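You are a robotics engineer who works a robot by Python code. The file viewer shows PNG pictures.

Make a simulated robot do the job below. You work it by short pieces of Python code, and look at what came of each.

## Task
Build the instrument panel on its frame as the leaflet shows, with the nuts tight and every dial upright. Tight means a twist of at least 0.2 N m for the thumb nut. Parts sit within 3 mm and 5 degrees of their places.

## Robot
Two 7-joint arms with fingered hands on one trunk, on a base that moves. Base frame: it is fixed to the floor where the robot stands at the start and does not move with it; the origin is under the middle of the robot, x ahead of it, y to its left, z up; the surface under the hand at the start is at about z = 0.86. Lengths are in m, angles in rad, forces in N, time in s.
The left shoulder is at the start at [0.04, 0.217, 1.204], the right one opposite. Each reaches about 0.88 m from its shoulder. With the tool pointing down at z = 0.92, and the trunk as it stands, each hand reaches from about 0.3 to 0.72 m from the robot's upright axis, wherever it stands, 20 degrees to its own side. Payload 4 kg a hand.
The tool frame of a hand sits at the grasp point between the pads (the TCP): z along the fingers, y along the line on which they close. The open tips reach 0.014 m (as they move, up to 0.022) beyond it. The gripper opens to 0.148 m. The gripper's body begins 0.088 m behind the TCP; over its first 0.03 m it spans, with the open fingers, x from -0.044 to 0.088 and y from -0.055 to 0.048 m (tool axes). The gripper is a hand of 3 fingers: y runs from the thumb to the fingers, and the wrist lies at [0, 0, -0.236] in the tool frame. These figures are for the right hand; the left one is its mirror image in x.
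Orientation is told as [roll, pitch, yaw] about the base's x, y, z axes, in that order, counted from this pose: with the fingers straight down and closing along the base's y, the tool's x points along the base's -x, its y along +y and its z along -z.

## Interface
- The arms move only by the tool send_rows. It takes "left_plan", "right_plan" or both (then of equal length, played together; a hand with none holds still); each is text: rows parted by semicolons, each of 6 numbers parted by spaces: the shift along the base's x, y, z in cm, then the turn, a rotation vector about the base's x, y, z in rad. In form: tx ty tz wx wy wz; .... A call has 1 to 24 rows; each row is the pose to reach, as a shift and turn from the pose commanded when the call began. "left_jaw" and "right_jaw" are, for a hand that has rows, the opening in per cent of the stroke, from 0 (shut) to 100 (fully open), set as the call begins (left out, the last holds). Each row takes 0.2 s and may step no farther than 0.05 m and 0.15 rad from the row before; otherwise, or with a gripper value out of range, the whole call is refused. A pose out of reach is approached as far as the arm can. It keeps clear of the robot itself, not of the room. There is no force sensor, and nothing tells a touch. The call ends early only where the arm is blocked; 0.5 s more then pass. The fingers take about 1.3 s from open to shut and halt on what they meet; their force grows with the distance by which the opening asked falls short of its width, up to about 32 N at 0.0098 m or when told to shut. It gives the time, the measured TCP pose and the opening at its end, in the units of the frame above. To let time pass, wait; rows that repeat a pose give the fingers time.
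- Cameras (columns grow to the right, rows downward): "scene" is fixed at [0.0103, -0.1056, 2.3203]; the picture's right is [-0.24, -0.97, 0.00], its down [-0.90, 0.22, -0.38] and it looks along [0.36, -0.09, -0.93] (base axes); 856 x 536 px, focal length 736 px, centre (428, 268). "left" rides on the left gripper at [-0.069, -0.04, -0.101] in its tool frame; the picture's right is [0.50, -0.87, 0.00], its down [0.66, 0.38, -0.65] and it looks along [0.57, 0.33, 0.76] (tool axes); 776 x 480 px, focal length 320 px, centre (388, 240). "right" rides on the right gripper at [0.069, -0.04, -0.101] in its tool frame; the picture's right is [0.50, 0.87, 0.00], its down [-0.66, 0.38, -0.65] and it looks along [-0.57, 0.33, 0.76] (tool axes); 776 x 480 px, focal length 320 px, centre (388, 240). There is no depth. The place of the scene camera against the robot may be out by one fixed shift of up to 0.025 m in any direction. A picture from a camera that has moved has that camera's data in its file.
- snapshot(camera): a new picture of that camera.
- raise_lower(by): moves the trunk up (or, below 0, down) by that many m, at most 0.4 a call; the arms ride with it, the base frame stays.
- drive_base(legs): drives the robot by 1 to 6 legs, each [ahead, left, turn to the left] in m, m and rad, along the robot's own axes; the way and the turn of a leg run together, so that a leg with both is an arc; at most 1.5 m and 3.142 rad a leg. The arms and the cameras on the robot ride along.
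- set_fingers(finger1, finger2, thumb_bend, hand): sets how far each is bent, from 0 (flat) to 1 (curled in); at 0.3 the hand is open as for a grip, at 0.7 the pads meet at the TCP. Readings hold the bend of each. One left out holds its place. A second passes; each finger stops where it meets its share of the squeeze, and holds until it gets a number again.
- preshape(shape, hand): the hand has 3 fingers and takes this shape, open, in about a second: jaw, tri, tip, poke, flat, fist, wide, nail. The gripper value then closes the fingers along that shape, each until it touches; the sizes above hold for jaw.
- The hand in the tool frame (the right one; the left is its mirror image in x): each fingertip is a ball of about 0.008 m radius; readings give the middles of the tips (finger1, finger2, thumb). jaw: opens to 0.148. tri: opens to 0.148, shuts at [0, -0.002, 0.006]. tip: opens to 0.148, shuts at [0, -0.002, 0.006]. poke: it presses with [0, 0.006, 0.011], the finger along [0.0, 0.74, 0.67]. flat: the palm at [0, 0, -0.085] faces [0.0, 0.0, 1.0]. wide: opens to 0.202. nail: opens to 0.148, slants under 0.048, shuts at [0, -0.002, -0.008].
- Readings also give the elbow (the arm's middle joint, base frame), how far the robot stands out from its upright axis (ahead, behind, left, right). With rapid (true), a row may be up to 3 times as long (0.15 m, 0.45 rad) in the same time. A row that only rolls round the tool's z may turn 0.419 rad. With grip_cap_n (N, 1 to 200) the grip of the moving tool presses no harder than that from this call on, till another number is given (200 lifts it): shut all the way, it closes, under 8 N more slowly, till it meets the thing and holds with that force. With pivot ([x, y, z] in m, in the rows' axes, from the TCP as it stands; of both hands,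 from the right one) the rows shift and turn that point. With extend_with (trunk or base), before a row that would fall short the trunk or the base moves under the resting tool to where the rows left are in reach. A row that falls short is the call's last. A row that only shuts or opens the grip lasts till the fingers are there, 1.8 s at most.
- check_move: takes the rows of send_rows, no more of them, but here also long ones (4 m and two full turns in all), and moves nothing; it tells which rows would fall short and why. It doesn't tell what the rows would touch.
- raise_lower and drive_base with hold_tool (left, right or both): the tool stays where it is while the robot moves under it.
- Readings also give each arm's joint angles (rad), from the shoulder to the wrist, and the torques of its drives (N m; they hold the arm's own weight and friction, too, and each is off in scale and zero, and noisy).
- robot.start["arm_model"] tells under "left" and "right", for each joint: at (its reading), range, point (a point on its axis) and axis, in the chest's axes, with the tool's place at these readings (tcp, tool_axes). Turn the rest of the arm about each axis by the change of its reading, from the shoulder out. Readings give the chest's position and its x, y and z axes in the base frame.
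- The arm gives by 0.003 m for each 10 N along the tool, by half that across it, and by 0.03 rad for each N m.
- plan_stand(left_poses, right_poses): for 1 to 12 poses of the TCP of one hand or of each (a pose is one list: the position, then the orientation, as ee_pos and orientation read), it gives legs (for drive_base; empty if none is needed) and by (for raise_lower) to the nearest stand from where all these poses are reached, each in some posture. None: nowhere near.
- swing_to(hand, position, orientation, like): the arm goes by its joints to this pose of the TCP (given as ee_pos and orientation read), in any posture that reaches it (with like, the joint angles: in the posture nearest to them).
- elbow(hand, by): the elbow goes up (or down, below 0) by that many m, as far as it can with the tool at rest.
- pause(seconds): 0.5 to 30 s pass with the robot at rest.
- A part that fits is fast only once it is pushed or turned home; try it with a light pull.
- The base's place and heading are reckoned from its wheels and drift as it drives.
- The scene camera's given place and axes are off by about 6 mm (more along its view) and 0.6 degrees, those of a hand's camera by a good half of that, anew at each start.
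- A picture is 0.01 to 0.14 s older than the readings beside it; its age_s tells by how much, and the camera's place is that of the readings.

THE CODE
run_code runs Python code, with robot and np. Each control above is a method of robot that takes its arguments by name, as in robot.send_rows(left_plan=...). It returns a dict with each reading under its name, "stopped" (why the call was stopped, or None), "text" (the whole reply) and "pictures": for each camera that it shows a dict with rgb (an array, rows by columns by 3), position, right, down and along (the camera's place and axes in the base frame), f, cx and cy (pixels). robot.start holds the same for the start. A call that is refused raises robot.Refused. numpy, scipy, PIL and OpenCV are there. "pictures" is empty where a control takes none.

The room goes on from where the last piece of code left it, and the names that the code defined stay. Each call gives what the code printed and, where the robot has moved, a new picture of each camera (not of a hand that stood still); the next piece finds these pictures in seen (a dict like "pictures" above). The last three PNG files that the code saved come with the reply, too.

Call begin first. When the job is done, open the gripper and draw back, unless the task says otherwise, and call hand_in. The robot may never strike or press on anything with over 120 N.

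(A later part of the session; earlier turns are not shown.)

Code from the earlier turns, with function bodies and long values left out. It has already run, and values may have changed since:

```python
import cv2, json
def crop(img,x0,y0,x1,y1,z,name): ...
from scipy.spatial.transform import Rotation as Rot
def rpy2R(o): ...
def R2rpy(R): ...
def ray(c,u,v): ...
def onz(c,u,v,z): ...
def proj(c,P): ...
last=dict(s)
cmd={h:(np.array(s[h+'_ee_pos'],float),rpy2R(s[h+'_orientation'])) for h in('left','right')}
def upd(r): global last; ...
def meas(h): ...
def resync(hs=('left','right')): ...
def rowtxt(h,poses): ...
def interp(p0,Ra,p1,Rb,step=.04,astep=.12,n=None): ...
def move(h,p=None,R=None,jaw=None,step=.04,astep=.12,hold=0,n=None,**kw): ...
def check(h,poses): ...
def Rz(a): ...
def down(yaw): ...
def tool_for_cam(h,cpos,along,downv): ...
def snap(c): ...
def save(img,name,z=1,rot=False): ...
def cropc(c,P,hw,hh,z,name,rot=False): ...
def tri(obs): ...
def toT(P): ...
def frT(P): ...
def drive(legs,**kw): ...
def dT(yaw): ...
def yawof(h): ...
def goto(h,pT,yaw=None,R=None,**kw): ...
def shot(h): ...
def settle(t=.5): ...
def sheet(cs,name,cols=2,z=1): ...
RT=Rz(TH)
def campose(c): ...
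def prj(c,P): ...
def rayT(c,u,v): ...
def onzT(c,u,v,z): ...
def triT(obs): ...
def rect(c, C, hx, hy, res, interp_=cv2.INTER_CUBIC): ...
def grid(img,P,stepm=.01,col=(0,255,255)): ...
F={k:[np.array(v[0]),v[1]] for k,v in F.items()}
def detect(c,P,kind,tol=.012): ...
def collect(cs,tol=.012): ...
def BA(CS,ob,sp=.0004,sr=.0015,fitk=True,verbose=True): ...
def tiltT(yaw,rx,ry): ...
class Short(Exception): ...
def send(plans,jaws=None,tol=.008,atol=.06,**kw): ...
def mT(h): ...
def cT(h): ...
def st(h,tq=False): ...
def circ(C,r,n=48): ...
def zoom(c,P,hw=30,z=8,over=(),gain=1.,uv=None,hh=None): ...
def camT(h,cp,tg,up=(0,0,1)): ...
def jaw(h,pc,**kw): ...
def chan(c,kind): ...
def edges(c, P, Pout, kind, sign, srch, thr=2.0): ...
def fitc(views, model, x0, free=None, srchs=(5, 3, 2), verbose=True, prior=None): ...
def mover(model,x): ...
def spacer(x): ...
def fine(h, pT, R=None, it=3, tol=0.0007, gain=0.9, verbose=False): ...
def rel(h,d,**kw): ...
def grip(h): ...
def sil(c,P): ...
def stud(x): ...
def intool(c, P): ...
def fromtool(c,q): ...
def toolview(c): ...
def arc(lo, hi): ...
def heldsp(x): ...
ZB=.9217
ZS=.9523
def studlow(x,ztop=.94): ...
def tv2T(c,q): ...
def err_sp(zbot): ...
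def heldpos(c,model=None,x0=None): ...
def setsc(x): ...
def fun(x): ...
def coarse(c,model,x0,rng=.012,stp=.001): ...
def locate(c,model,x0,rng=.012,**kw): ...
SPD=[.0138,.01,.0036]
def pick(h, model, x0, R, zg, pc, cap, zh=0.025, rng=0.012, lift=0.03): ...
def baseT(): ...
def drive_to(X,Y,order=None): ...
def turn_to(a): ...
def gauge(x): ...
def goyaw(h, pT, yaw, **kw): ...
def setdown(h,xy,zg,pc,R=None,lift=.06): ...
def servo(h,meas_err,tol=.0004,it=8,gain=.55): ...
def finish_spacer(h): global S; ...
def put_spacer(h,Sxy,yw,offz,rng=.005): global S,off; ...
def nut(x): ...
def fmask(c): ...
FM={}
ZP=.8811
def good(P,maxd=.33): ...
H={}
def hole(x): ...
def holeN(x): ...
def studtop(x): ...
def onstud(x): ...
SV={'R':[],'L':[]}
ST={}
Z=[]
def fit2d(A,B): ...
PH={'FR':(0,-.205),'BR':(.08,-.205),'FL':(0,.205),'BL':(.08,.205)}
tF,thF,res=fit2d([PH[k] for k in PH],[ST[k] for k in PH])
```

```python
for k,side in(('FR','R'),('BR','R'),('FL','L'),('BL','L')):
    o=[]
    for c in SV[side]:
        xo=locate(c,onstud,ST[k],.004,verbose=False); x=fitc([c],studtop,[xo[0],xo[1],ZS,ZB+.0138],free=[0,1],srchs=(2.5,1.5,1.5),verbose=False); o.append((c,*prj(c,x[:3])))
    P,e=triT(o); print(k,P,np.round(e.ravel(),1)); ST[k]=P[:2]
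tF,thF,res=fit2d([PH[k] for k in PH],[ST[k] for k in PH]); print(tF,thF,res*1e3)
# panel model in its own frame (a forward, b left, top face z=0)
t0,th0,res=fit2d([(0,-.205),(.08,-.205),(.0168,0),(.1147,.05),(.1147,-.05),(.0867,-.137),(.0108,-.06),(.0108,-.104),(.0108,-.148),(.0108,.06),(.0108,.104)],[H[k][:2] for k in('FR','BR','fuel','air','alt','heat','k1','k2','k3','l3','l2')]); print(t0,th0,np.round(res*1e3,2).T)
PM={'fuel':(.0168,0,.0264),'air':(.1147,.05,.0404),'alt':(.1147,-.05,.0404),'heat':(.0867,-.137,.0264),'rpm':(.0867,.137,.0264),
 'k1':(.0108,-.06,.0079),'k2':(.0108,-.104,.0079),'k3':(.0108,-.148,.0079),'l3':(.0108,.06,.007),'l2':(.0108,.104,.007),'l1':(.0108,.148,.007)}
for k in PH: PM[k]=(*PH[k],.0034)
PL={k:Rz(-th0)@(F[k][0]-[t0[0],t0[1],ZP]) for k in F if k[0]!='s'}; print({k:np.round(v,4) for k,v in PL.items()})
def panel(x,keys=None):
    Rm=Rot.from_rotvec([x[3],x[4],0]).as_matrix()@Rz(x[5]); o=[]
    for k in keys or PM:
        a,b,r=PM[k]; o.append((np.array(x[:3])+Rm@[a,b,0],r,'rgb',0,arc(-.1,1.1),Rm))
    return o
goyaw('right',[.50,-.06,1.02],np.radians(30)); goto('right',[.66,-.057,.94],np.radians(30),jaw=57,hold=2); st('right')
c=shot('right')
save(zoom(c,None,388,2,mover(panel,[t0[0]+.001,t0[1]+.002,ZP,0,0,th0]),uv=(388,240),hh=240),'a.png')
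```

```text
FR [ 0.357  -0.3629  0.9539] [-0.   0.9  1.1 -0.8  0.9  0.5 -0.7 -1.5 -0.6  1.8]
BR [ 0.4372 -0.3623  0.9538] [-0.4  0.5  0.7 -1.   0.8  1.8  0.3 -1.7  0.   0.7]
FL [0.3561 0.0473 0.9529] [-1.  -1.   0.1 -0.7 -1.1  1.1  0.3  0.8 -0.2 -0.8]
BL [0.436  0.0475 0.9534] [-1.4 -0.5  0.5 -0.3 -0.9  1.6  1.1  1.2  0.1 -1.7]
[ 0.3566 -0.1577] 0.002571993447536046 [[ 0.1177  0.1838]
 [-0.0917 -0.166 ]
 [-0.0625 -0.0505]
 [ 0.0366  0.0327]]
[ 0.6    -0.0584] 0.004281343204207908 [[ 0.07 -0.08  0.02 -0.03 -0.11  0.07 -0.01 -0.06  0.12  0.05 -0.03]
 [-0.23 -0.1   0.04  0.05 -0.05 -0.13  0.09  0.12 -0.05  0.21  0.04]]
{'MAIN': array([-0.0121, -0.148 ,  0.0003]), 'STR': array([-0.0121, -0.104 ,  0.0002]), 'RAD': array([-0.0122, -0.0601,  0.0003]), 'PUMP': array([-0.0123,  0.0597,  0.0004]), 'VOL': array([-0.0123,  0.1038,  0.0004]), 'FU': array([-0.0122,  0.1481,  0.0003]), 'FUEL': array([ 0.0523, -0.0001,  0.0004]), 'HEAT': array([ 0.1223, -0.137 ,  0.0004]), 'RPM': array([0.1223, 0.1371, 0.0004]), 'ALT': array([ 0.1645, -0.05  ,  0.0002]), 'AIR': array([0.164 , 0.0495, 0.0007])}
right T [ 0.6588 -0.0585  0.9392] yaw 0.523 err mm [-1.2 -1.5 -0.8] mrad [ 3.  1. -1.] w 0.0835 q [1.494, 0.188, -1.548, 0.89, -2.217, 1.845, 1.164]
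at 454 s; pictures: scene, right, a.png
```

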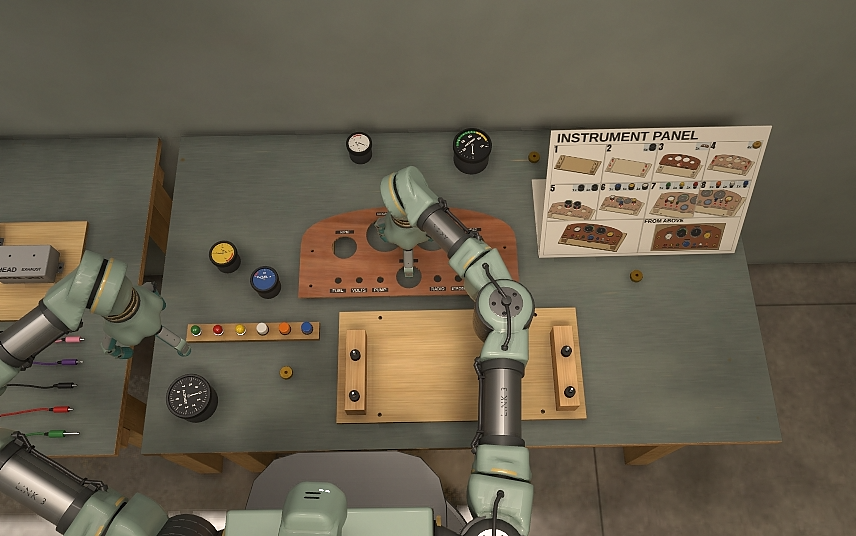

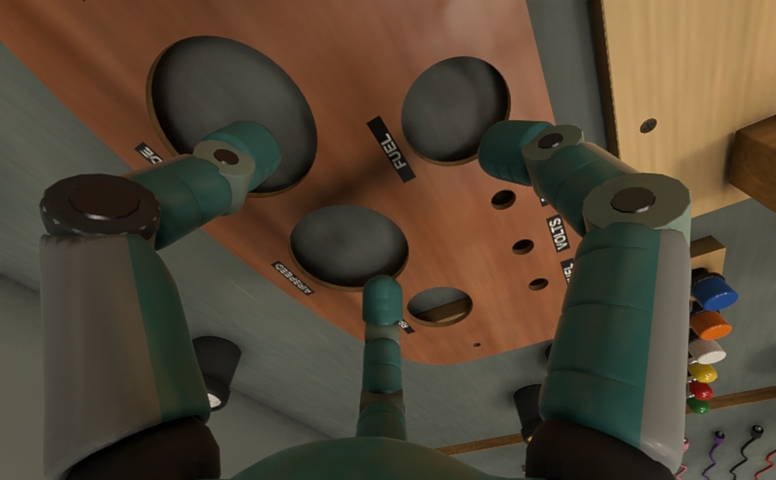

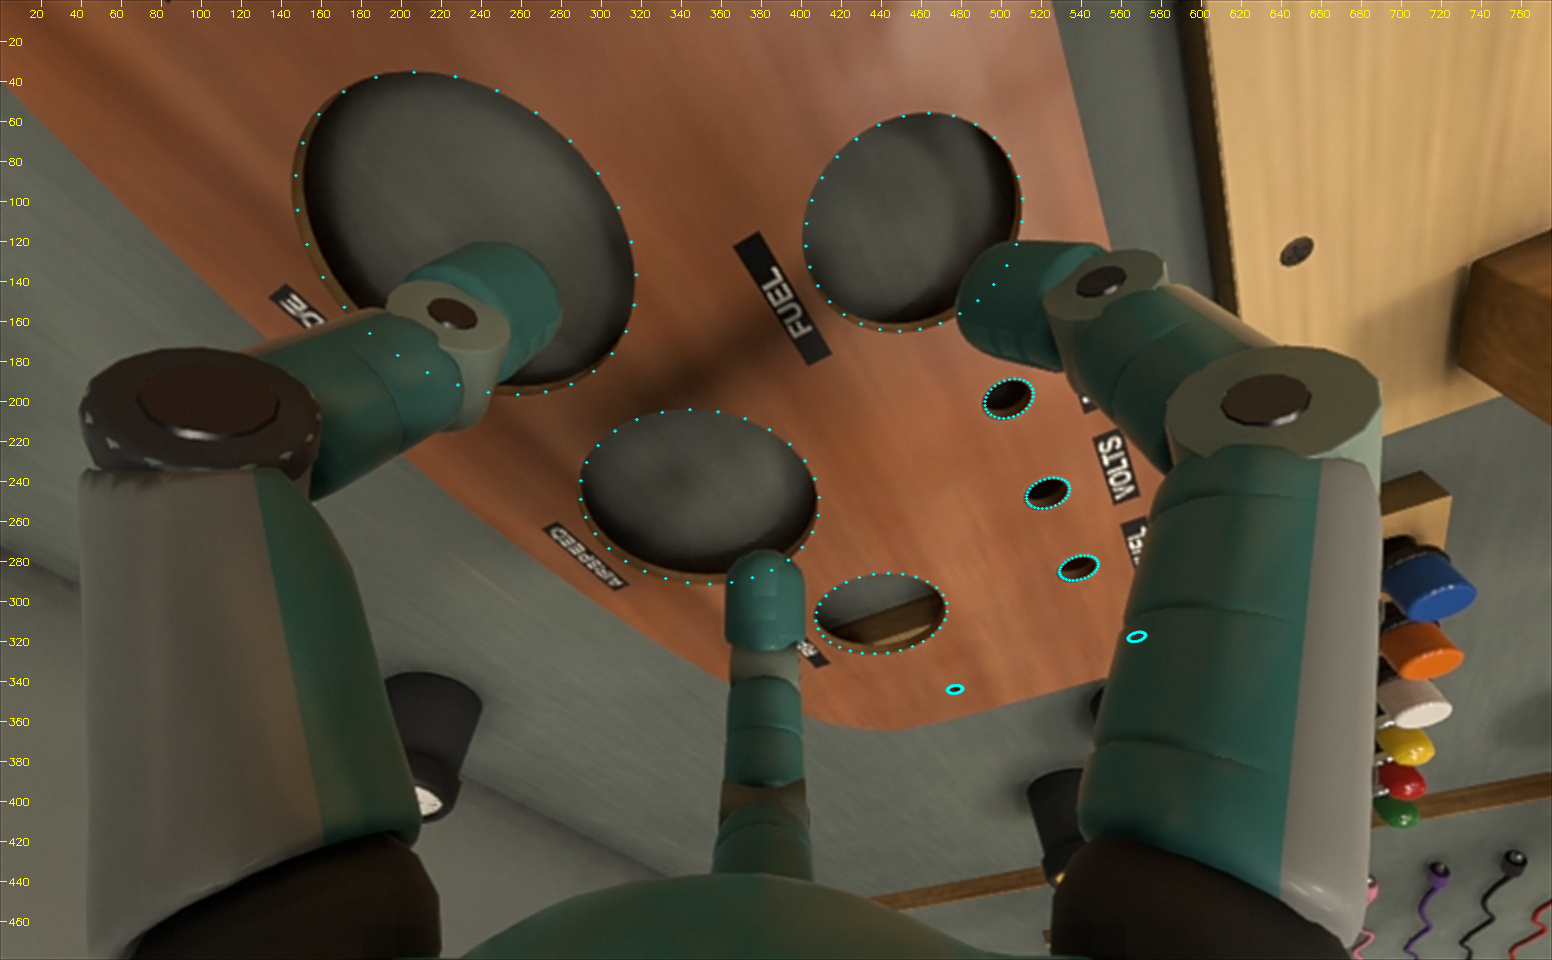

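```python
def redarc(lo=-.1):
    base=arc(lo,1.1)
    def f(c,P):
        ok=base(c,P); C=P.mean(0); U=P-C; U/=np.linalg.norm(U,axis=1,keepdims=True); I=c['rgb'].astype(np.float32)
        def samp(Q):
            q=prj(c,Q).astype(np.float32); return cv2.remap(I,q[None,:,0],q[None,:,1],cv2.INTER_LINEAR)[0]
        w=np.linalg.norm(campose(c)[0]-C)/320*4
        o=samp(P+U*w); i=samp(P-U*min(w,.003))
        return ok&(o[:,0]>o[:,1]*1.3)&(o[:,0]>50)&(i[:,1]-i[:,0]<12)
    return f
RA=redarc()
def panel(x,keys=None):
    Rm=Rot.from_rotvec([x[3],x[4],0]).as_matrix()@Rz(x[5]); o=[]
    for k in keys or PM:
        a,b,r=PM[k]; o.append((np.array(x[:3])+Rm@[a,b,0],r,'rgb',0,RA,Rm))
    return o
xp=fitc([c],panel,[t0[0]+.001,t0[1]+.002,ZP,0,0,th0],srchs=(3,2,1.5))
xp=fitc([c],panel,[t0[0]+.001,t0[1]+.002,ZP,0,0,th0],free=[0,1,2,5],srchs=(3,2,1.5))
g=np.array(xp[:3])+Rz(xp[5])@[.0708,0,0]; ywP=np.radians(30)+xp[5]
tg=np.array([g[0],g[1],ZP-.0025+.0052]); print(tg)
goto('right',tg+[0,0,.025],ywP,step=.015,hold=1); fine('right',tg+[0,0,.025],dT(ywP))
rel('right',tg-mT('right')[0],step=.008,hold=1); print(fine('right',tg,dT(ywP),tol=.0008)*1e3); st('right',1)
c=shot('right'); x1=fitc([c],panel,xp,srchs=(3,2,1.5)); print('tip plane rel. panel top',mT('right')[0][2]-.0055-x1[2])
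save(zoom(c,None,388,2,mover(panel,x1),uv=(388,240),hh=240),'a.png')
```

```text
fit [ 0.6016 -0.0568  0.8814  0.0018  0.0031  0.0031] n 238 med 0.09 in 0.95
fit [ 0.6015 -0.0568  0.8814  0.      0.      0.0023] n 238 med 0.13 in 0.94
[ 0.6723 -0.0566  0.8838]
[ 1.3375 -1.0297 -1.4   ]
right T [ 0.6736 -0.0576  0.8824] yaw 0.531 err mm [ 0.3  0.3 -0.7] mrad [2. 4. 1.] w 0.0838 q [1.408, 0.089, -1.552, 0.653, -2.208, 1.735, 1.075] tq [17.43, -0.51, 3.95, 0.98, 0.15, -0.08, 0.02]
fit [ 0.6019 -0.0581  0.8807  0.0034  0.0048  0.0033] n 155 med 0.10 in 0.94
tip plane rel. panel top -0.0037804400110773573
at 461 s; pictures: scene, right, a.png
```

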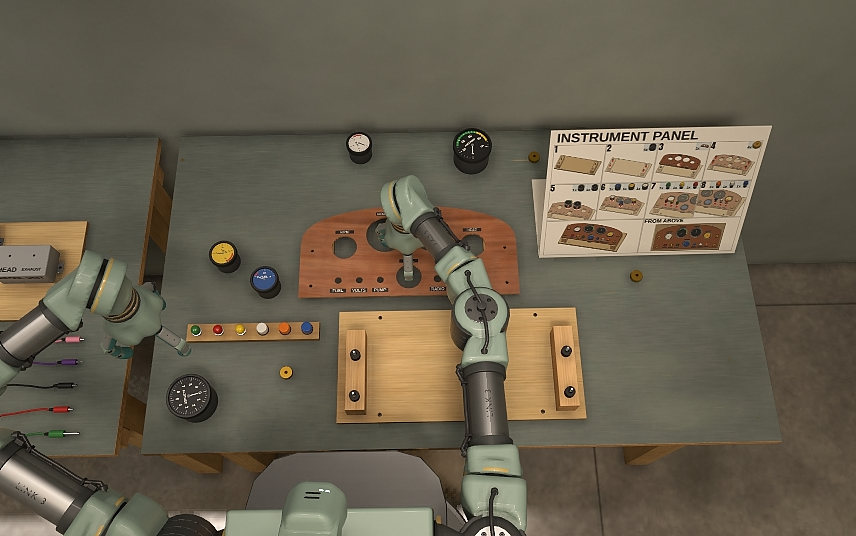

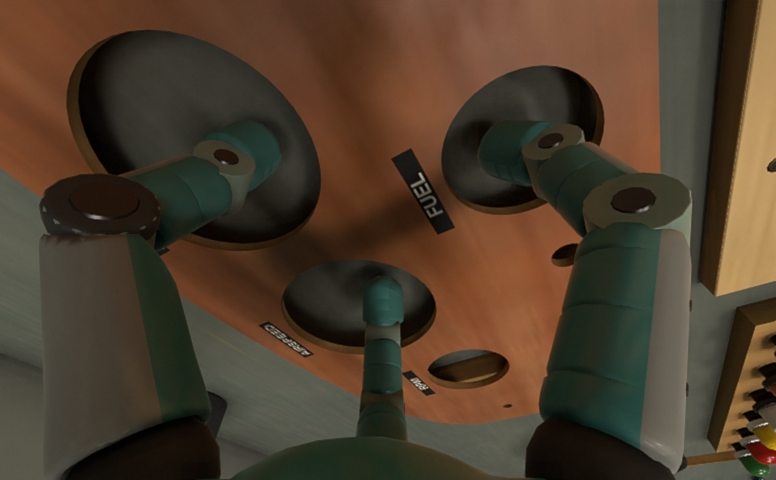

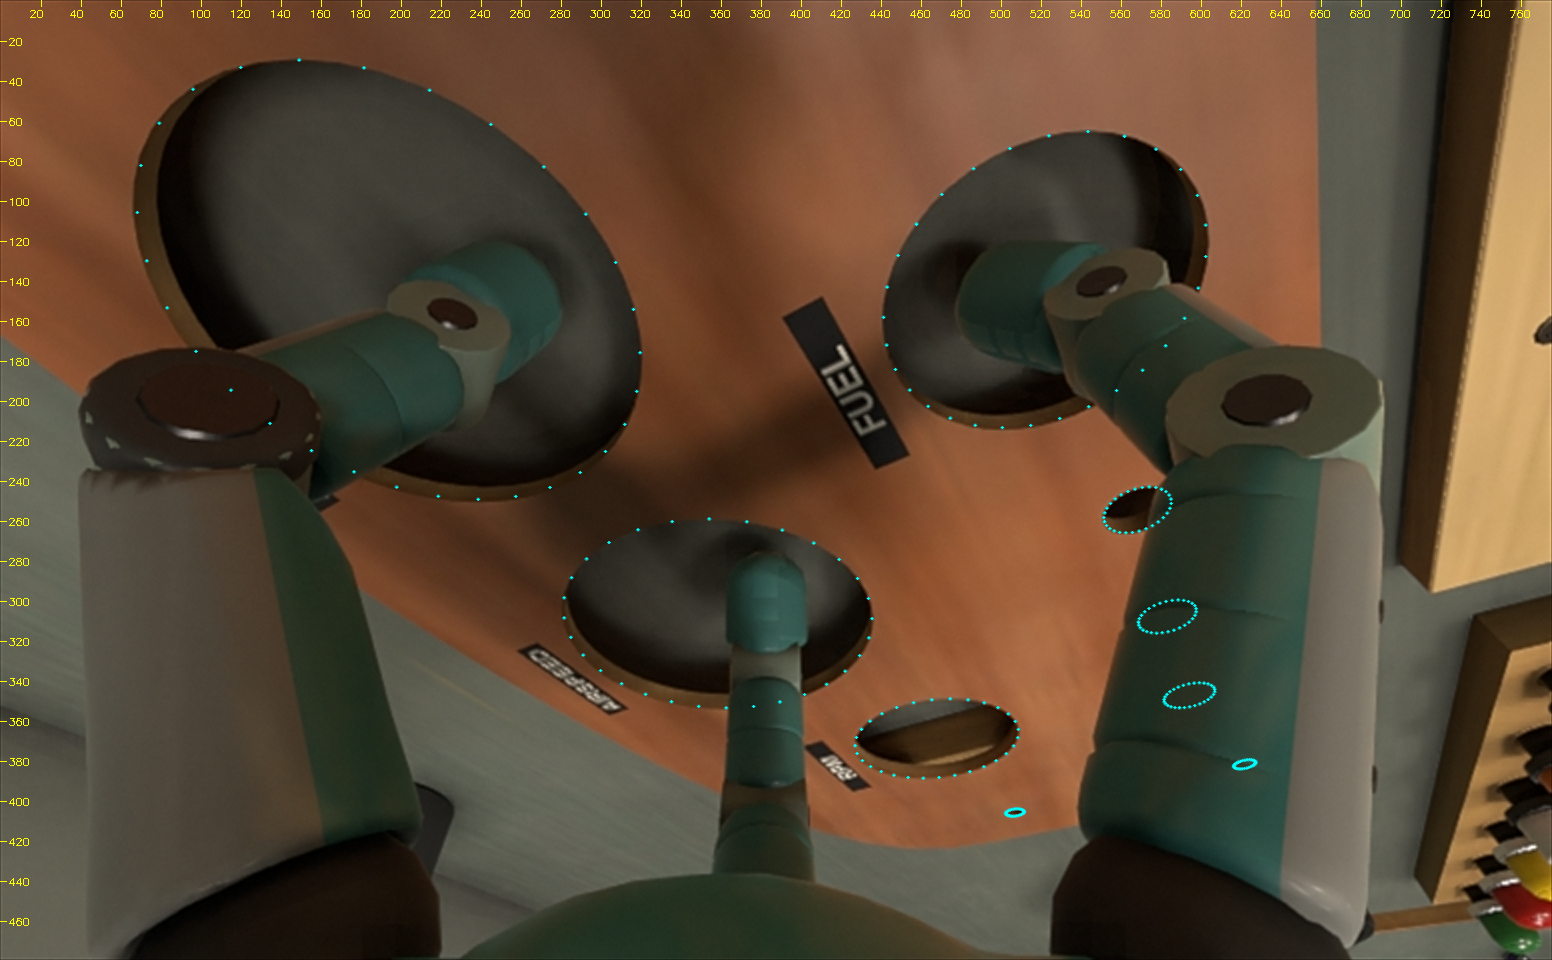

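```python
jaw('right',0,grip_cap_n=25); settle(); grip('right'); st('right',1)
c=shot('right'); x2=fitc([c],panel,x1,srchs=(5,3,2,1.5))
rel('right',[0,0,.012],step=.004,hold=2); grip('right'); st('right',1)
c=shot('right'); x3=fitc([c],panel,x2+[0,0,.010,0,0,0],srchs=(8,5,3,2,1.5))
save(zoom(c,None,388,2,mover(panel,x3),uv=(388,240),hh=240),'a.png')
```

```text
right w 0.0486 bend [0.56, 0.59, 0.57] tips [[0.0293, 0.0185, 0.0051], [-0.0258, 0.0156, 0.0052], [-0.0008, -0.0291, 0.0043]]
right T [ 0.6713 -0.0564  0.8827] yaw 0.531 err mm [-2.   1.5 -0.4] mrad [0. 3. 1.] w 0.0486 q [1.408, 0.094, -1.553, 0.668, -2.21, 1.737, 1.084] tq [18.79, -0.09, 4.89, 1.18, 0.08, -0.17, 0.08]
fit [ 0.5984 -0.056   0.8805  0.0024 -0.0089 -0.0044] n 116 med 0.10 in 0.97
right w 0.0486 bend [0.56, 0.59, 0.58] tips [[0.0301, 0.0166, 0.0052], [-0.0257, 0.0157, 0.005], [-0.0008, -0.0291, 0.0043]]
right T [ 0.6721 -0.0579  0.8951] yaw 0.531 err mm [-1.1  0.   0. ] mrad [0. 3. 1.] w 0.0486 q [1.429, 0.105, -1.557, 0.688, -2.206, 1.758, 1.082] tq [19.25, -0.9, 4.81, 0.74, 0.13, -0.1, -0.02]
fit [ 0.599  -0.0587  0.8929  0.0035 -0.0087  0.0129] n 115 med 0.11 in 0.98
at 465 s; pictures: scene, right, a.png
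```

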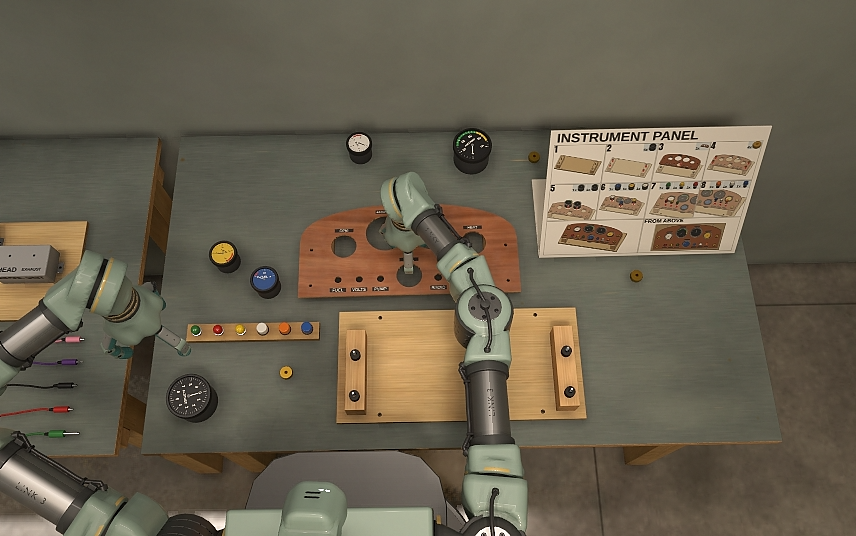

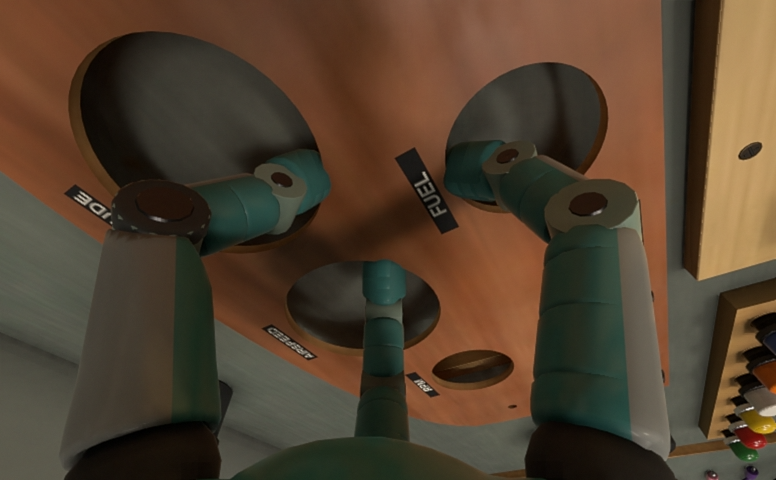

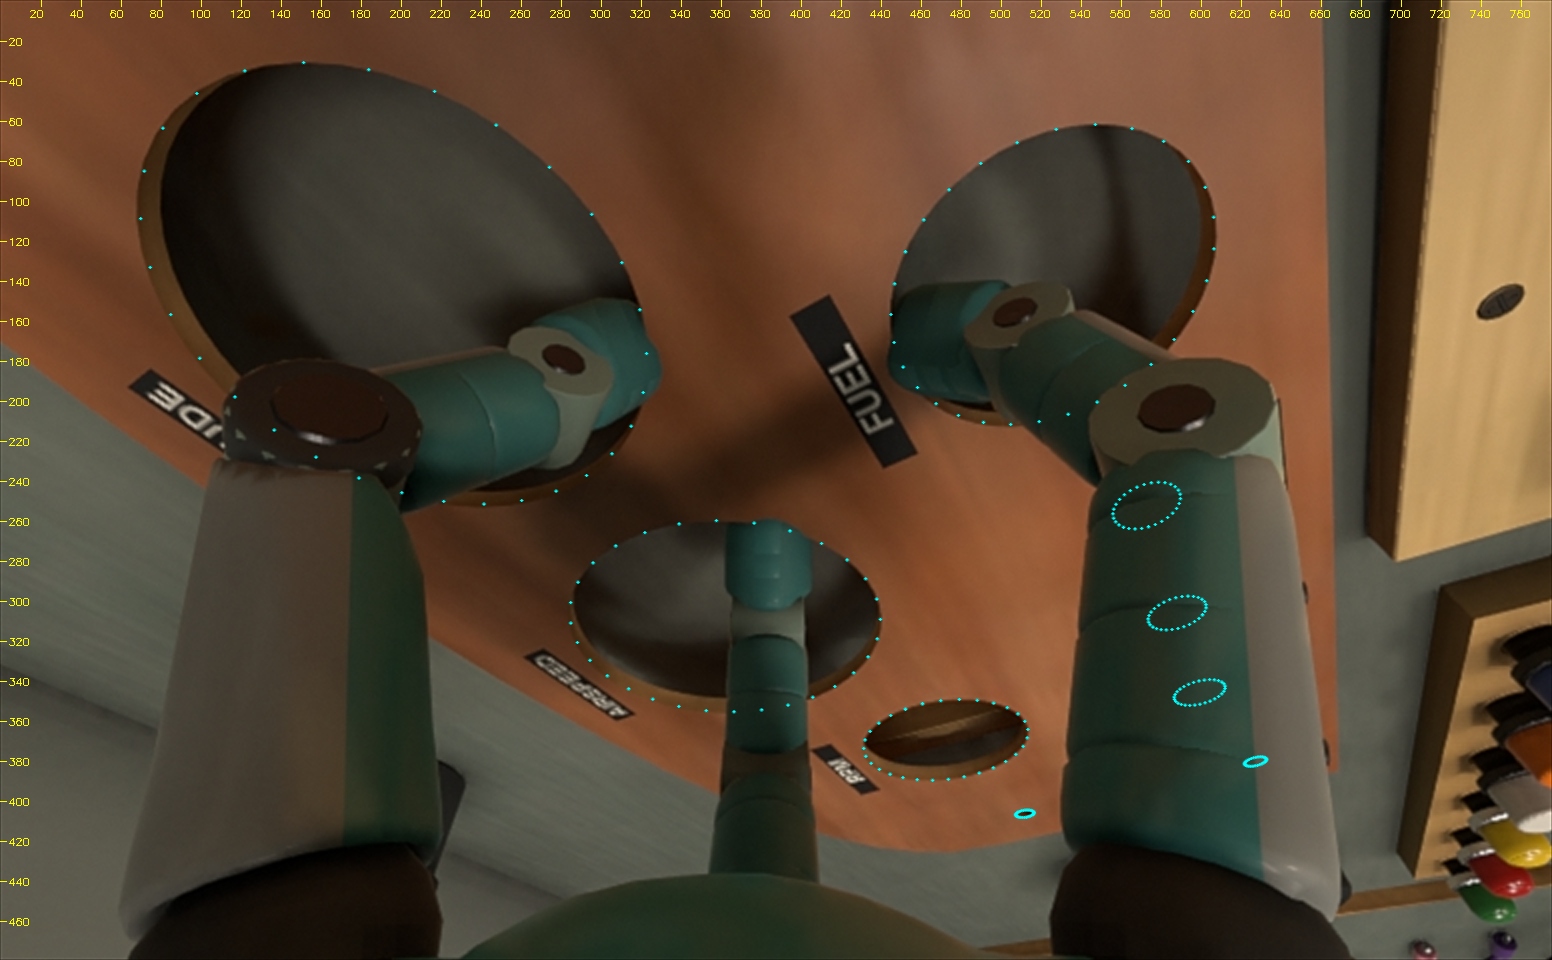

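```python
def pR(x): return Rot.from_rotvec([x[3],x[4],0]).as_matrix()@Rz(x[5])
def toX(p,R):
    n=R[:,2]; ax=np.cross([0,0,1],n); ax=ax/np.linalg.norm(ax)*np.arccos(n[2]) if np.linalg.norm(ax)>1e-9 else ax
    Ry=Rot.from_rotvec(ax).as_matrix().T@R; return np.r_[p,ax[:2],np.arctan2(Ry[1,0],Ry[0,0])]
def tcpT(c): return RT.T@c['tcp'][0],RT.T@c['tcp'][1]
def inhand(c,x):
    p,R=tcpT(c); return R.T@(x[:3]-p),R.T@pR(x)
IH=inhand(c,x3)
def seepanel(h='right',srchs=(4,2,1.5),verbose=True):
    global IH
    c=shot(h); p,R=tcpT(c); x0=toX(p+R@IH[0],R@IH[1])
    x=fitc([c],panel,x0,srchs=srchs,verbose=False); new=inhand(c,x)
    if verbose: print('panel',np.round(x,4),'in-hand change mm',np.round((new[0]-IH[0])*1e3,2),'mrad',np.round(toT(c['tcp'][1]@Rot.from_matrix(new[1]@IH[1].T).as_rotvec())*1e3,1),fitc.info[0],round(fitc.info[2],2))
    IH=new; return c,x
rel('right',[0,0,.09],step=.01,hold=1); c,x=seepanel()
d_=np.r_[tF,.98]-x[:3]
rel('right',d_/2,step=.012,hold=1); c,x=seepanel()
rel('right',d_/2,step=.012,hold=2); c,x=seepanel(); settle(1); c,x=seepanel(); st('right',1); grip('right')
```

```text
panel [ 0.6002 -0.0582  0.9828  0.0033 -0.0076  0.015 ] in-hand change mm [0.15 0.16 0.03] mrad [-0.2  1.   2.1] 113 0.98
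panel [ 0.478  -0.1055  0.9814  0.0006 -0.0137  0.013 ] in-hand change mm [0.14 0.84 0.41] mrad [-2.7 -6.  -2. ] 113 0.97
panel [ 0.3547 -0.1575  0.9791 -0.0045 -0.0135  0.0061] in-hand change mm [-0.38  0.61  0.01] mrad [-5.2  2.4 -7. ] 117 0.96
panel [ 0.3549 -0.1582  0.9792  0.     -0.0109  0.0142] in-hand change mm [ 0.35 -0.69 -0.14] mrad [3.6 2.1 8.1] 117 0.97
right T [ 0.4288 -0.1581  0.9818] yaw 0.531 err mm [-1.  -0.6 -0.5] mrad [1. 1. 1.] w 0.0483 q [1.511, 0.806, -1.466, 2.152, -2.246, 2.019, 1.709] tq [12.62, -0.16, 7.33, 0.69, 0.11, -0.14, 0.04]
right w 0.0483 bend [0.56, 0.58, 0.58] tips [[0.0299, 0.0191, 0.006], [-0.0255, 0.0171, 0.0057], [-0.0005, -0.0284, 0.0055]]
at 475 s; pictures: scene, right
```

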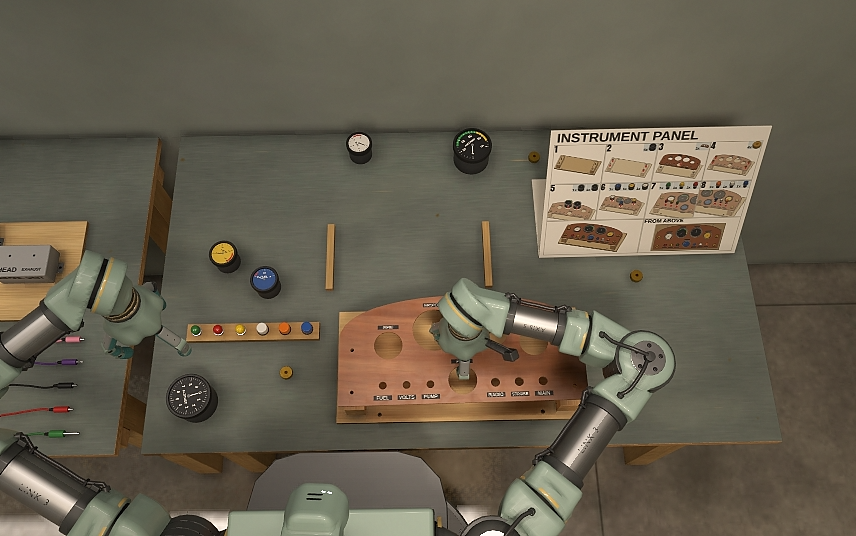

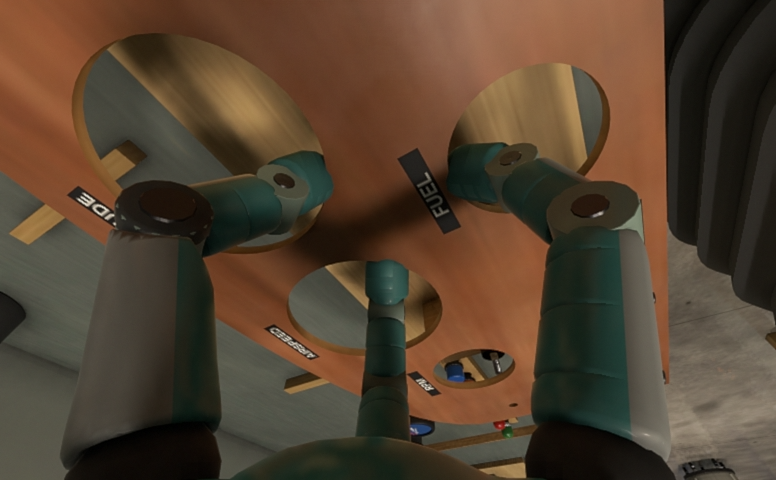

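```python
for k in range(4):
    settle(.7); c,x=seepanel()
cp=np.array([.40,.20,1.075]); p,R=camT('left',cp,[.396,.02,.935]); print(toT(p),R2rpy(R),[toT(p+R@np.array(t)) for t in last['left_fingertips']])
print(check('left',[(p,R)]))
```

```text
panel [ 0.3549 -0.1581  0.9791  0.0001 -0.011   0.0141] in-hand change mm [-0.01  0.01  0.05] mrad [ 0.1 -0.1 -0.1] 118 0.98
panel [ 0.3549 -0.1581  0.9791  0.0001 -0.0111  0.0141] in-hand change mm [-0.   -0.01  0.  ] mrad [-0.  -0.1  0. ] 117 0.97
panel [ 0.3549 -0.1585  0.9792 -0.0035 -0.0093  0.019 ] in-hand change mm [ 0.13 -0.2  -0.05] mrad [-3.7  1.9  4.9] 119 0.95
panel [ 0.3549 -0.158   0.9794 -0.0058 -0.0074  0.0148] in-hand change mm [-0.26  0.39 -0.17] mrad [-2.2  1.8 -4.2] 119 0.97
[0.3982 0.1028 0.9921] [0.1003 0.1719 1.8544] [array([0.3541, 0.1282, 0.9818]), array([0.3965, 0.051 , 0.9966]), array([0.4431, 0.1258, 0.9804])]
every row is in reach
left fingertips at the last pose, as now bent (base frame): [[0.374, 0.047, 0.981], [0.399, -0.038, 0.996], [0.461, 0.025, 0.981]]
at 478 s; pictures: scene
```

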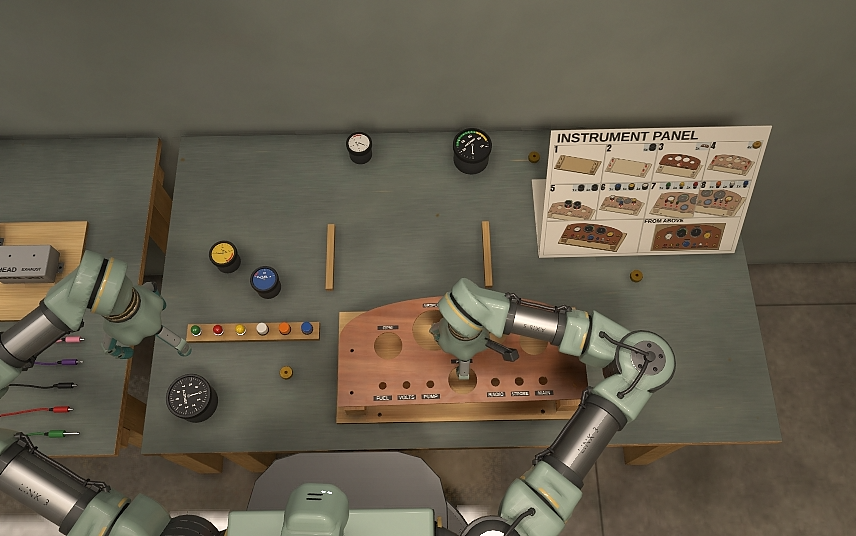

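```python
L=[]
for k in range(16):
    settle(.5); c,x=seepanel(verbose=False); L.append(x); print(last['clock'],np.round(x[:3]*1e3,1),np.round(x[3:]*1e3,1),last['right_width'],last['right_bend'])
```

```text
478.2 [ 354.9 -157.9  979.4] [-6.3 -6.9 15. ] 0.048 [0.56, 0.58, 0.58]
478.7 [ 355.  -158.   979.5] [ 1.3 -3.4 14.9] 0.0476 [0.56, 0.58, 0.58]
479.2 [ 355.1 -157.4  979.8] [-2.5 -0.2  8.9] 0.0476 [0.56, 0.58, 0.58]
479.8 [ 355.1 -157.4  979.8] [-2.9 -0.3  8.6] 0.0479 [0.56, 0.58, 0.58]
480.3 [ 355.1 -157.6  979.9] [ 0.4  1.3 10. ] 0.0471 [0.56, 0.58, 0.58]
480.8 [ 355.  -157.5  979.9] [-0.9  1.4 10.2] 0.0473 [0.56, 0.58, 0.58]
481.3 [ 355.1 -157.6  979.9] [-0.9  1.3 10.1] 0.0473 [0.56, 0.58, 0.58]
481.8 [ 355.  -157.5  979.9] [ 2.6  2.5 10.1] 0.0468 [0.56, 0.58, 0.59]
482.3 [ 355.  -157.5  979.9] [ 2.5  2.7 10. ] 0.0468 [0.56, 0.58, 0.59]
482.8 [ 355.1 -157.6  979.9] [ 2.4  2.8 10. ] 0.0468 [0.56, 0.58, 0.59]
483.3 [ 355.  -157.5  979.9] [ 2.4  2.7 11.6] 0.047 [0.56, 0.58, 0.59]
483.8 [ 355.  -157.5  979.9] [ 2.4  2.6 11.7] 0.047 [0.56, 0.58, 0.59]
484.3 [ 355.  -157.5  979.9] [ 2.5  3.2 11.6] 0.047 [0.56, 0.58, 0.59]
484.9 [ 355.  -157.5  979.9] [ 2.3  2.5 11.6] 0.047 [0.56, 0.58, 0.59]
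485.4 [ 355.1 -157.4  979.9] [ 2.8  3.1 10.9] 0.047 [0.56, 0.58, 0.59]
485.9 [ 355.1 -157.4  979.8] [ 2.8  2.1 10.8] 0.047 [0.56, 0.58, 0.59]
at 486 s; pictures: scene
```

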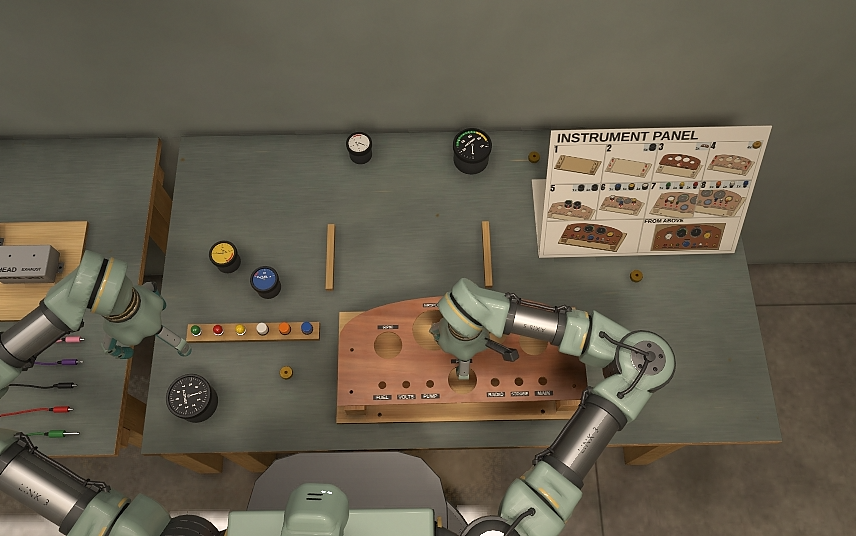

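```python
cp=np.array([.398,.235,1.075]); p,R=camT('left',cp,[.396,.046,.965]); print(toT(p),R2rpy(R),[toT(p+R@np.array(t)) for t in last['left_fingertips']])
move('left',p,R,jaw=100,step=.025,hold=1); st('left')
def panel_servo(ztop,it=6,dxy=(0,0),dyaw=0,tolp=.0004,tola=.0015):
    for k in range(it):
        c,x=seepanel(verbose=False)
        Rt=pR([0,0,0,.002,.003,thF+dyaw]); pt=np.r_[tF+dxy,ztop]
        mid=np.array([.04,0,0]); e=(pt+Rt@mid)-(x[:3]+pR(x)@mid); er=Rot.from_matrix(Rt@pR(x).T).as_rotvec()
        print(' e mm',np.round(e*1e3,2),'mrad',np.round(er*1e3,1))
        if np.linalg.norm(e[:2])<tolp and abs(e[2])<.001 and abs(er[2])<tola and np.linalg.norm(er[:2])<.005: break
        g=.9 if np.linalg.norm(e[:2])>.0012 else .6
        piv=x[:3]+pR(x)@mid; p=tcpT(c)[0]; dR=Rot.from_rotvec(er*.8).as_matrix()
        dp=(piv+dR@(p-piv))-p+e*[g,g,.8 if abs(e[2])>.0012 else .3]
        move('right',cmd['right'][0]+frT(dp),RT@dR@RT.T@cmd['right'][1],step=.004,hold=2)
    return c,x
c,x=panel_servo(.968,it=2); c,x=panel_servo(.9617)
cl=shot('left')
save(zoom(cl,[.396,.046,.95],110,6,mover(lambda x:panel(x,['FL','BL','l1','rpm']),x)+[circ([*ST[k],.9355],.01) for k in('FL','BL')],hh=60,gain=1.3),'a.png')
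```

```text
[0.3972 0.1276 1.0058] [0.171  0.2867 1.8821] [array([0.3528, 0.1509, 0.9923]), array([0.3962, 0.0769, 1.0172]), array([0.4418, 0.1493, 0.9911])]
left T [0.3985 0.1287 1.0053] yaw 2.113 err mm [ 1.2  1.1 -0.5] mrad [-6. -0.  3.] w 0.1481 q [1.552, 0.75, -1.461, 2.258, -1.965, 1.571, 1.562]
 e mm [  2.02  -0.02 -11.86] mrad [  2.    3.6 -16.1]
 e mm [-1.91 -1.66 -0.8 ] mrad [-0.1  1.   2. ]
 e mm [ 0.02  0.79 -7.12] mrad [ 0.  -0.6  3. ]
 e mm [ 1.84 -0.33 -3.64] mrad [ 0.5 -2.8 -0.9]
 e mm [-0.12 -1.14  0.87] mrad [ 0.4 -0.7 -2.3]
 e mm [-1.19 -0.11 -0.53] mrad [ 0.4 -0.6 -3. ]
 e mm [ 0.36  1.28 -0.39] mrad [ 1.8 -2.8  6.1]
 e mm [-0.89 -1.04  0.16] mrad [ 1.7  4.6 -3.1]
at 500 s; pictures: scene, right, left, a.png
```

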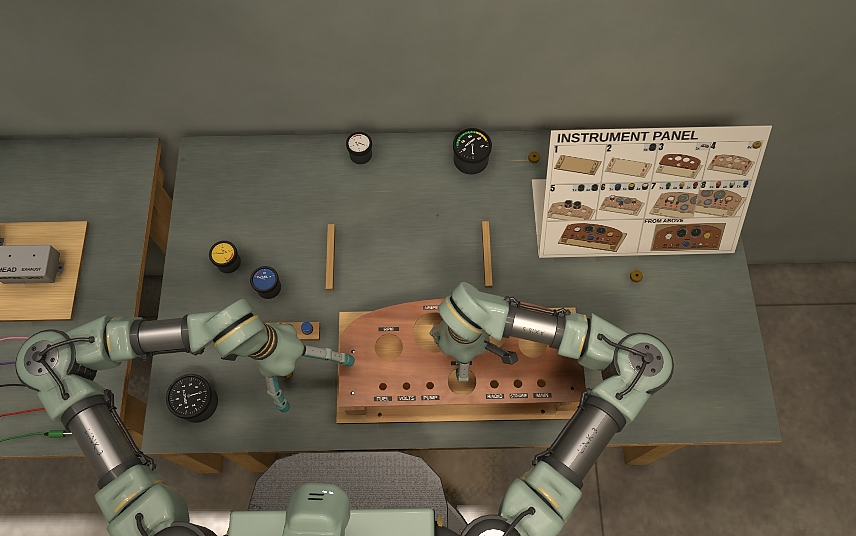

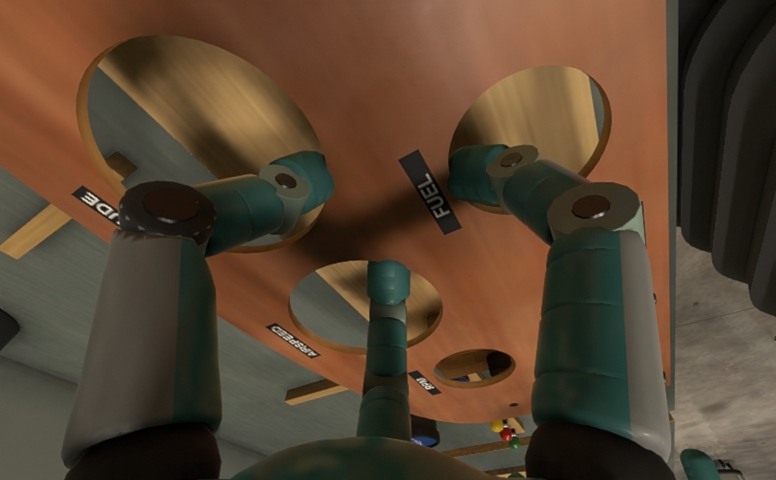

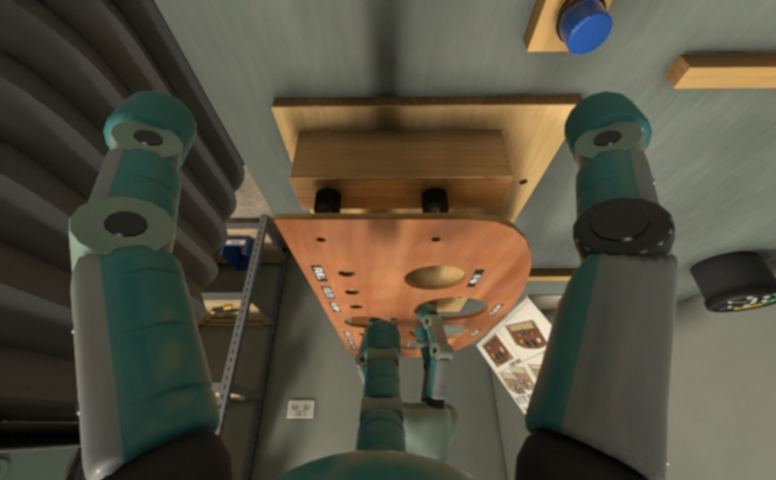

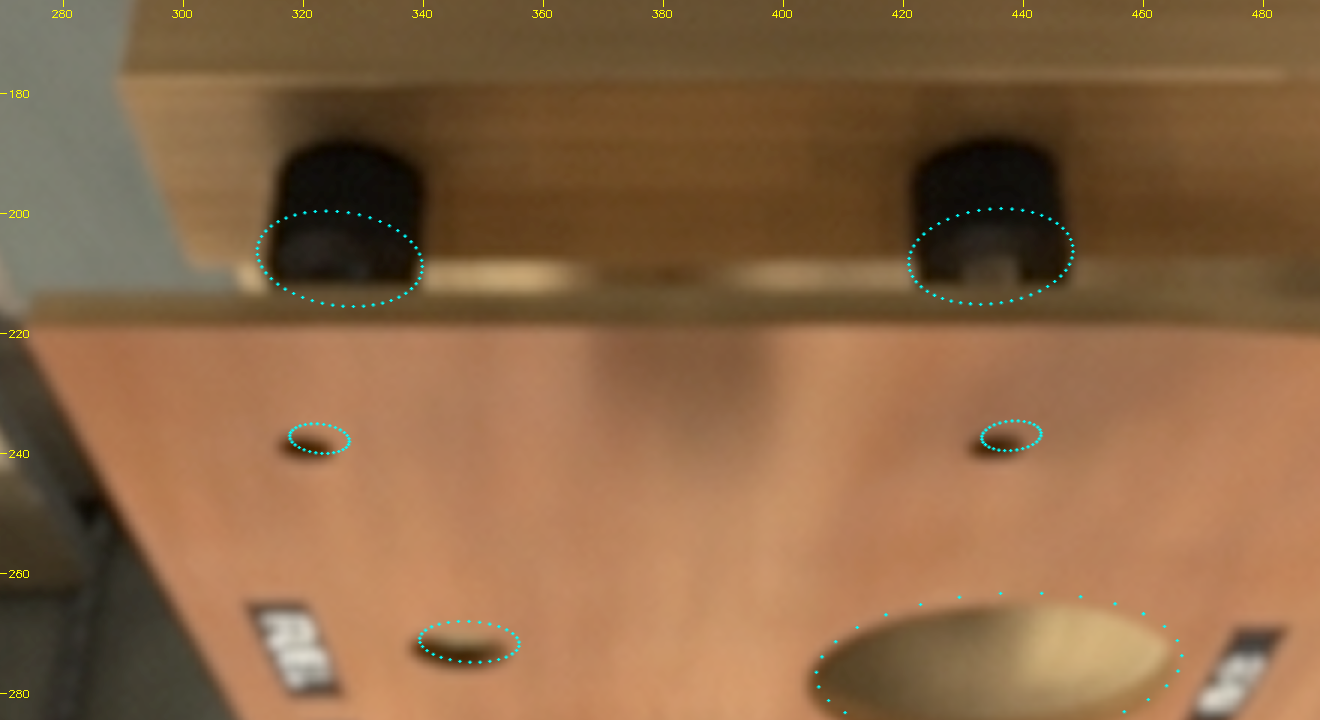

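```python
def leftcheck(x,verbose=True):
    cl=shot('left')
    # register the left view on the two spacers, then fit the left part of the panel
    sp={'FL':np.array([.3561,.0473]),'BL':np.array([.4366,.0472])}
    def m(y): return [([*(sp[k]+y[:2]),ZB+.0006],.01,'g',1,arc(.1,1.1)) for k in sp]+[([*(sp[k]+y[:2]),ZB+z],.01,'g',1,sil) for k in sp for z in(.003,.006,.009)]
    y=fitc([cl],m,[0,0],srchs=(3,2),verbose=False)
    xl=fitc([cl],lambda x:panel(x,['FL','BL','l1','l2','l3','rpm']),x+[y[0],y[1],0,0,0,0],free=[0,1],srchs=(3,2,1.5),verbose=False)
    d=(xl[:3]+pR(xl)@[.04,.205,0])[:2]-y-(ST['FL']+ST['BL'])/2
    if verbose: print('   left end off (left cam) mm',np.round(d*1e3,2),'reg',np.round(y*1e3,1))
    return cl,d
def ends(x):
    o=[(x[:3]+pR(x)@[.04,s*.205,-.005])-np.r_[(ST['F'+k]+ST['B'+k])/2,.9535] for s,k in((1,'L'),(-1,'R'))]
    print('   L',np.round(o[0]*1e3,1),'R',np.round(o[1]*1e3,1),'pitch %.1f'%(x[4]*1e3)); return o
c,x=seepanel(); ends(x); cl,dl=leftcheck(x)
```

```text
panel [ 0.3562 -0.1585  0.9622  0.0002 -0.0022  0.0056] in-hand change mm [-0.01  0.01  0.04] mrad [-0.1 -0.5 -0. ] 120 0.96
   L [-1.1 -0.7  3.8] R [ 0.2 -0.7  3.8] pitch -2.2
   left end off (left cam) mm [-1.7  -1.65] reg [ 0.1 -3.3]
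at 500 s; pictures: none, as the robot has not moved
```

```python
def pmove(dp=(0,0,0),dr=(0,0,0),piv=None,hold=2,step=.003):
    p=mT('right')[0]; piv=p if piv is None else np.asarray(piv); dR=Rot.from_rotvec(dr).as_matrix()
    d=(piv+dR@(p-piv))-p+np.asarray(dp)
    move('right',cmd['right'][0]+frT(d),RT@dR@RT.T@cmd['right'][1],step=step,hold=hold)
pmove([.0006,.0007,-.001],[0,.003,-.003]); c,x=seepanel(); ends(x); cl,dl=leftcheck(x)
for k in range(3):
    pmove([0,0,-.0015]); c,x=seepanel(); ends(x); cl,dl=leftcheck(x); st('right',1)
save(zoom(cl,[.396,.046,.95],110,6,hh=60,gain=1.3),'a.png')
```

```text
panel [ 0.3548 -0.1572  0.9611  0.001   0.0064 -0.0025] in-hand change mm [ 0.01 -0.01 -0.03] mrad [-0.1  0.  -0.1] 120 0.96
   L [-0.9  0.3  2.5] R [-2.9  0.3  2.1] pitch 6.4
   left end off (left cam) mm [0.22 1.03] reg [ 0.2 -3.3]
panel [ 0.3568 -0.1555  0.9595  0.0011  0.0062 -0.0026] in-hand change mm [-0.01  0.01  0.04] mrad [ 0.1 -0.2 -0.1] 120 0.96
   L [1.2 2.  1. ] R [-0.8  2.   0.6] pitch 6.2
   left end off (left cam) mm [0.69 2.47] reg [ 0.2 -3.3]
right T [ 0.4307 -0.1572  0.9612] yaw 0.514 err mm [-0.1  1.8 -0.2] mrad [-3.  3. -1.] w 0.0469 q [1.477, 0.805, -1.473, 2.143, -2.269, 2.0, 1.73] tq [12.82, 0.74, 7.28, 0.84, 0.11, -0.14, 0.05]
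panel [ 0.3564 -0.1571  0.9573 -0.0008  0.0079 -0.0019] in-hand change mm [ 0.08 -0.14 -0.07] mrad [-0.5  1.3  2.7] 119 0.97
   L [ 0.6  0.4 -1.6] R [-1.2  0.5 -1.3] pitch 7.9
   left end off (left cam) mm [-0.22 -0.77] reg [ 0.1 -3.2]
right T [ 0.4302 -0.1588  0.9589] yaw 0.512 err mm [-0.5  0.3 -1. ] mrad [-4.  3. -3.] w 0.0469 q [1.473, 0.806, -1.475, 2.145, -2.271, 1.997, 1.73] tq [12.5, 0.34, 7.26, 0.83, 0.13, -0.11, 0.07]
panel [ 0.3569 -0.1574  0.9566 -0.0078  0.0047  0.0035] in-hand change mm [ 0.03 -0.06  0.11] mrad [-6.6 -1.8  1.4] 120 0.97
   L [ 0.   0.3 -3.7] R [ 0.4  0.3 -0.5] pitch 4.7
   left end off (left cam) mm [-0.06  2.74] reg [-0.1 -3.3]
right T [ 0.4308 -0.1588  0.9584] yaw 0.516 err mm [-0.   0.3 -0. ] mrad [-5.  2.  1.] w 0.0469 q [1.47, 0.806, -1.477, 2.145, -2.274, 1.993, 1.73] tq [12.76, 0.1, 7.22, 0.91, 0.14, -0.12, 0.07]
at 505 s; pictures: scene, right, a.png
```

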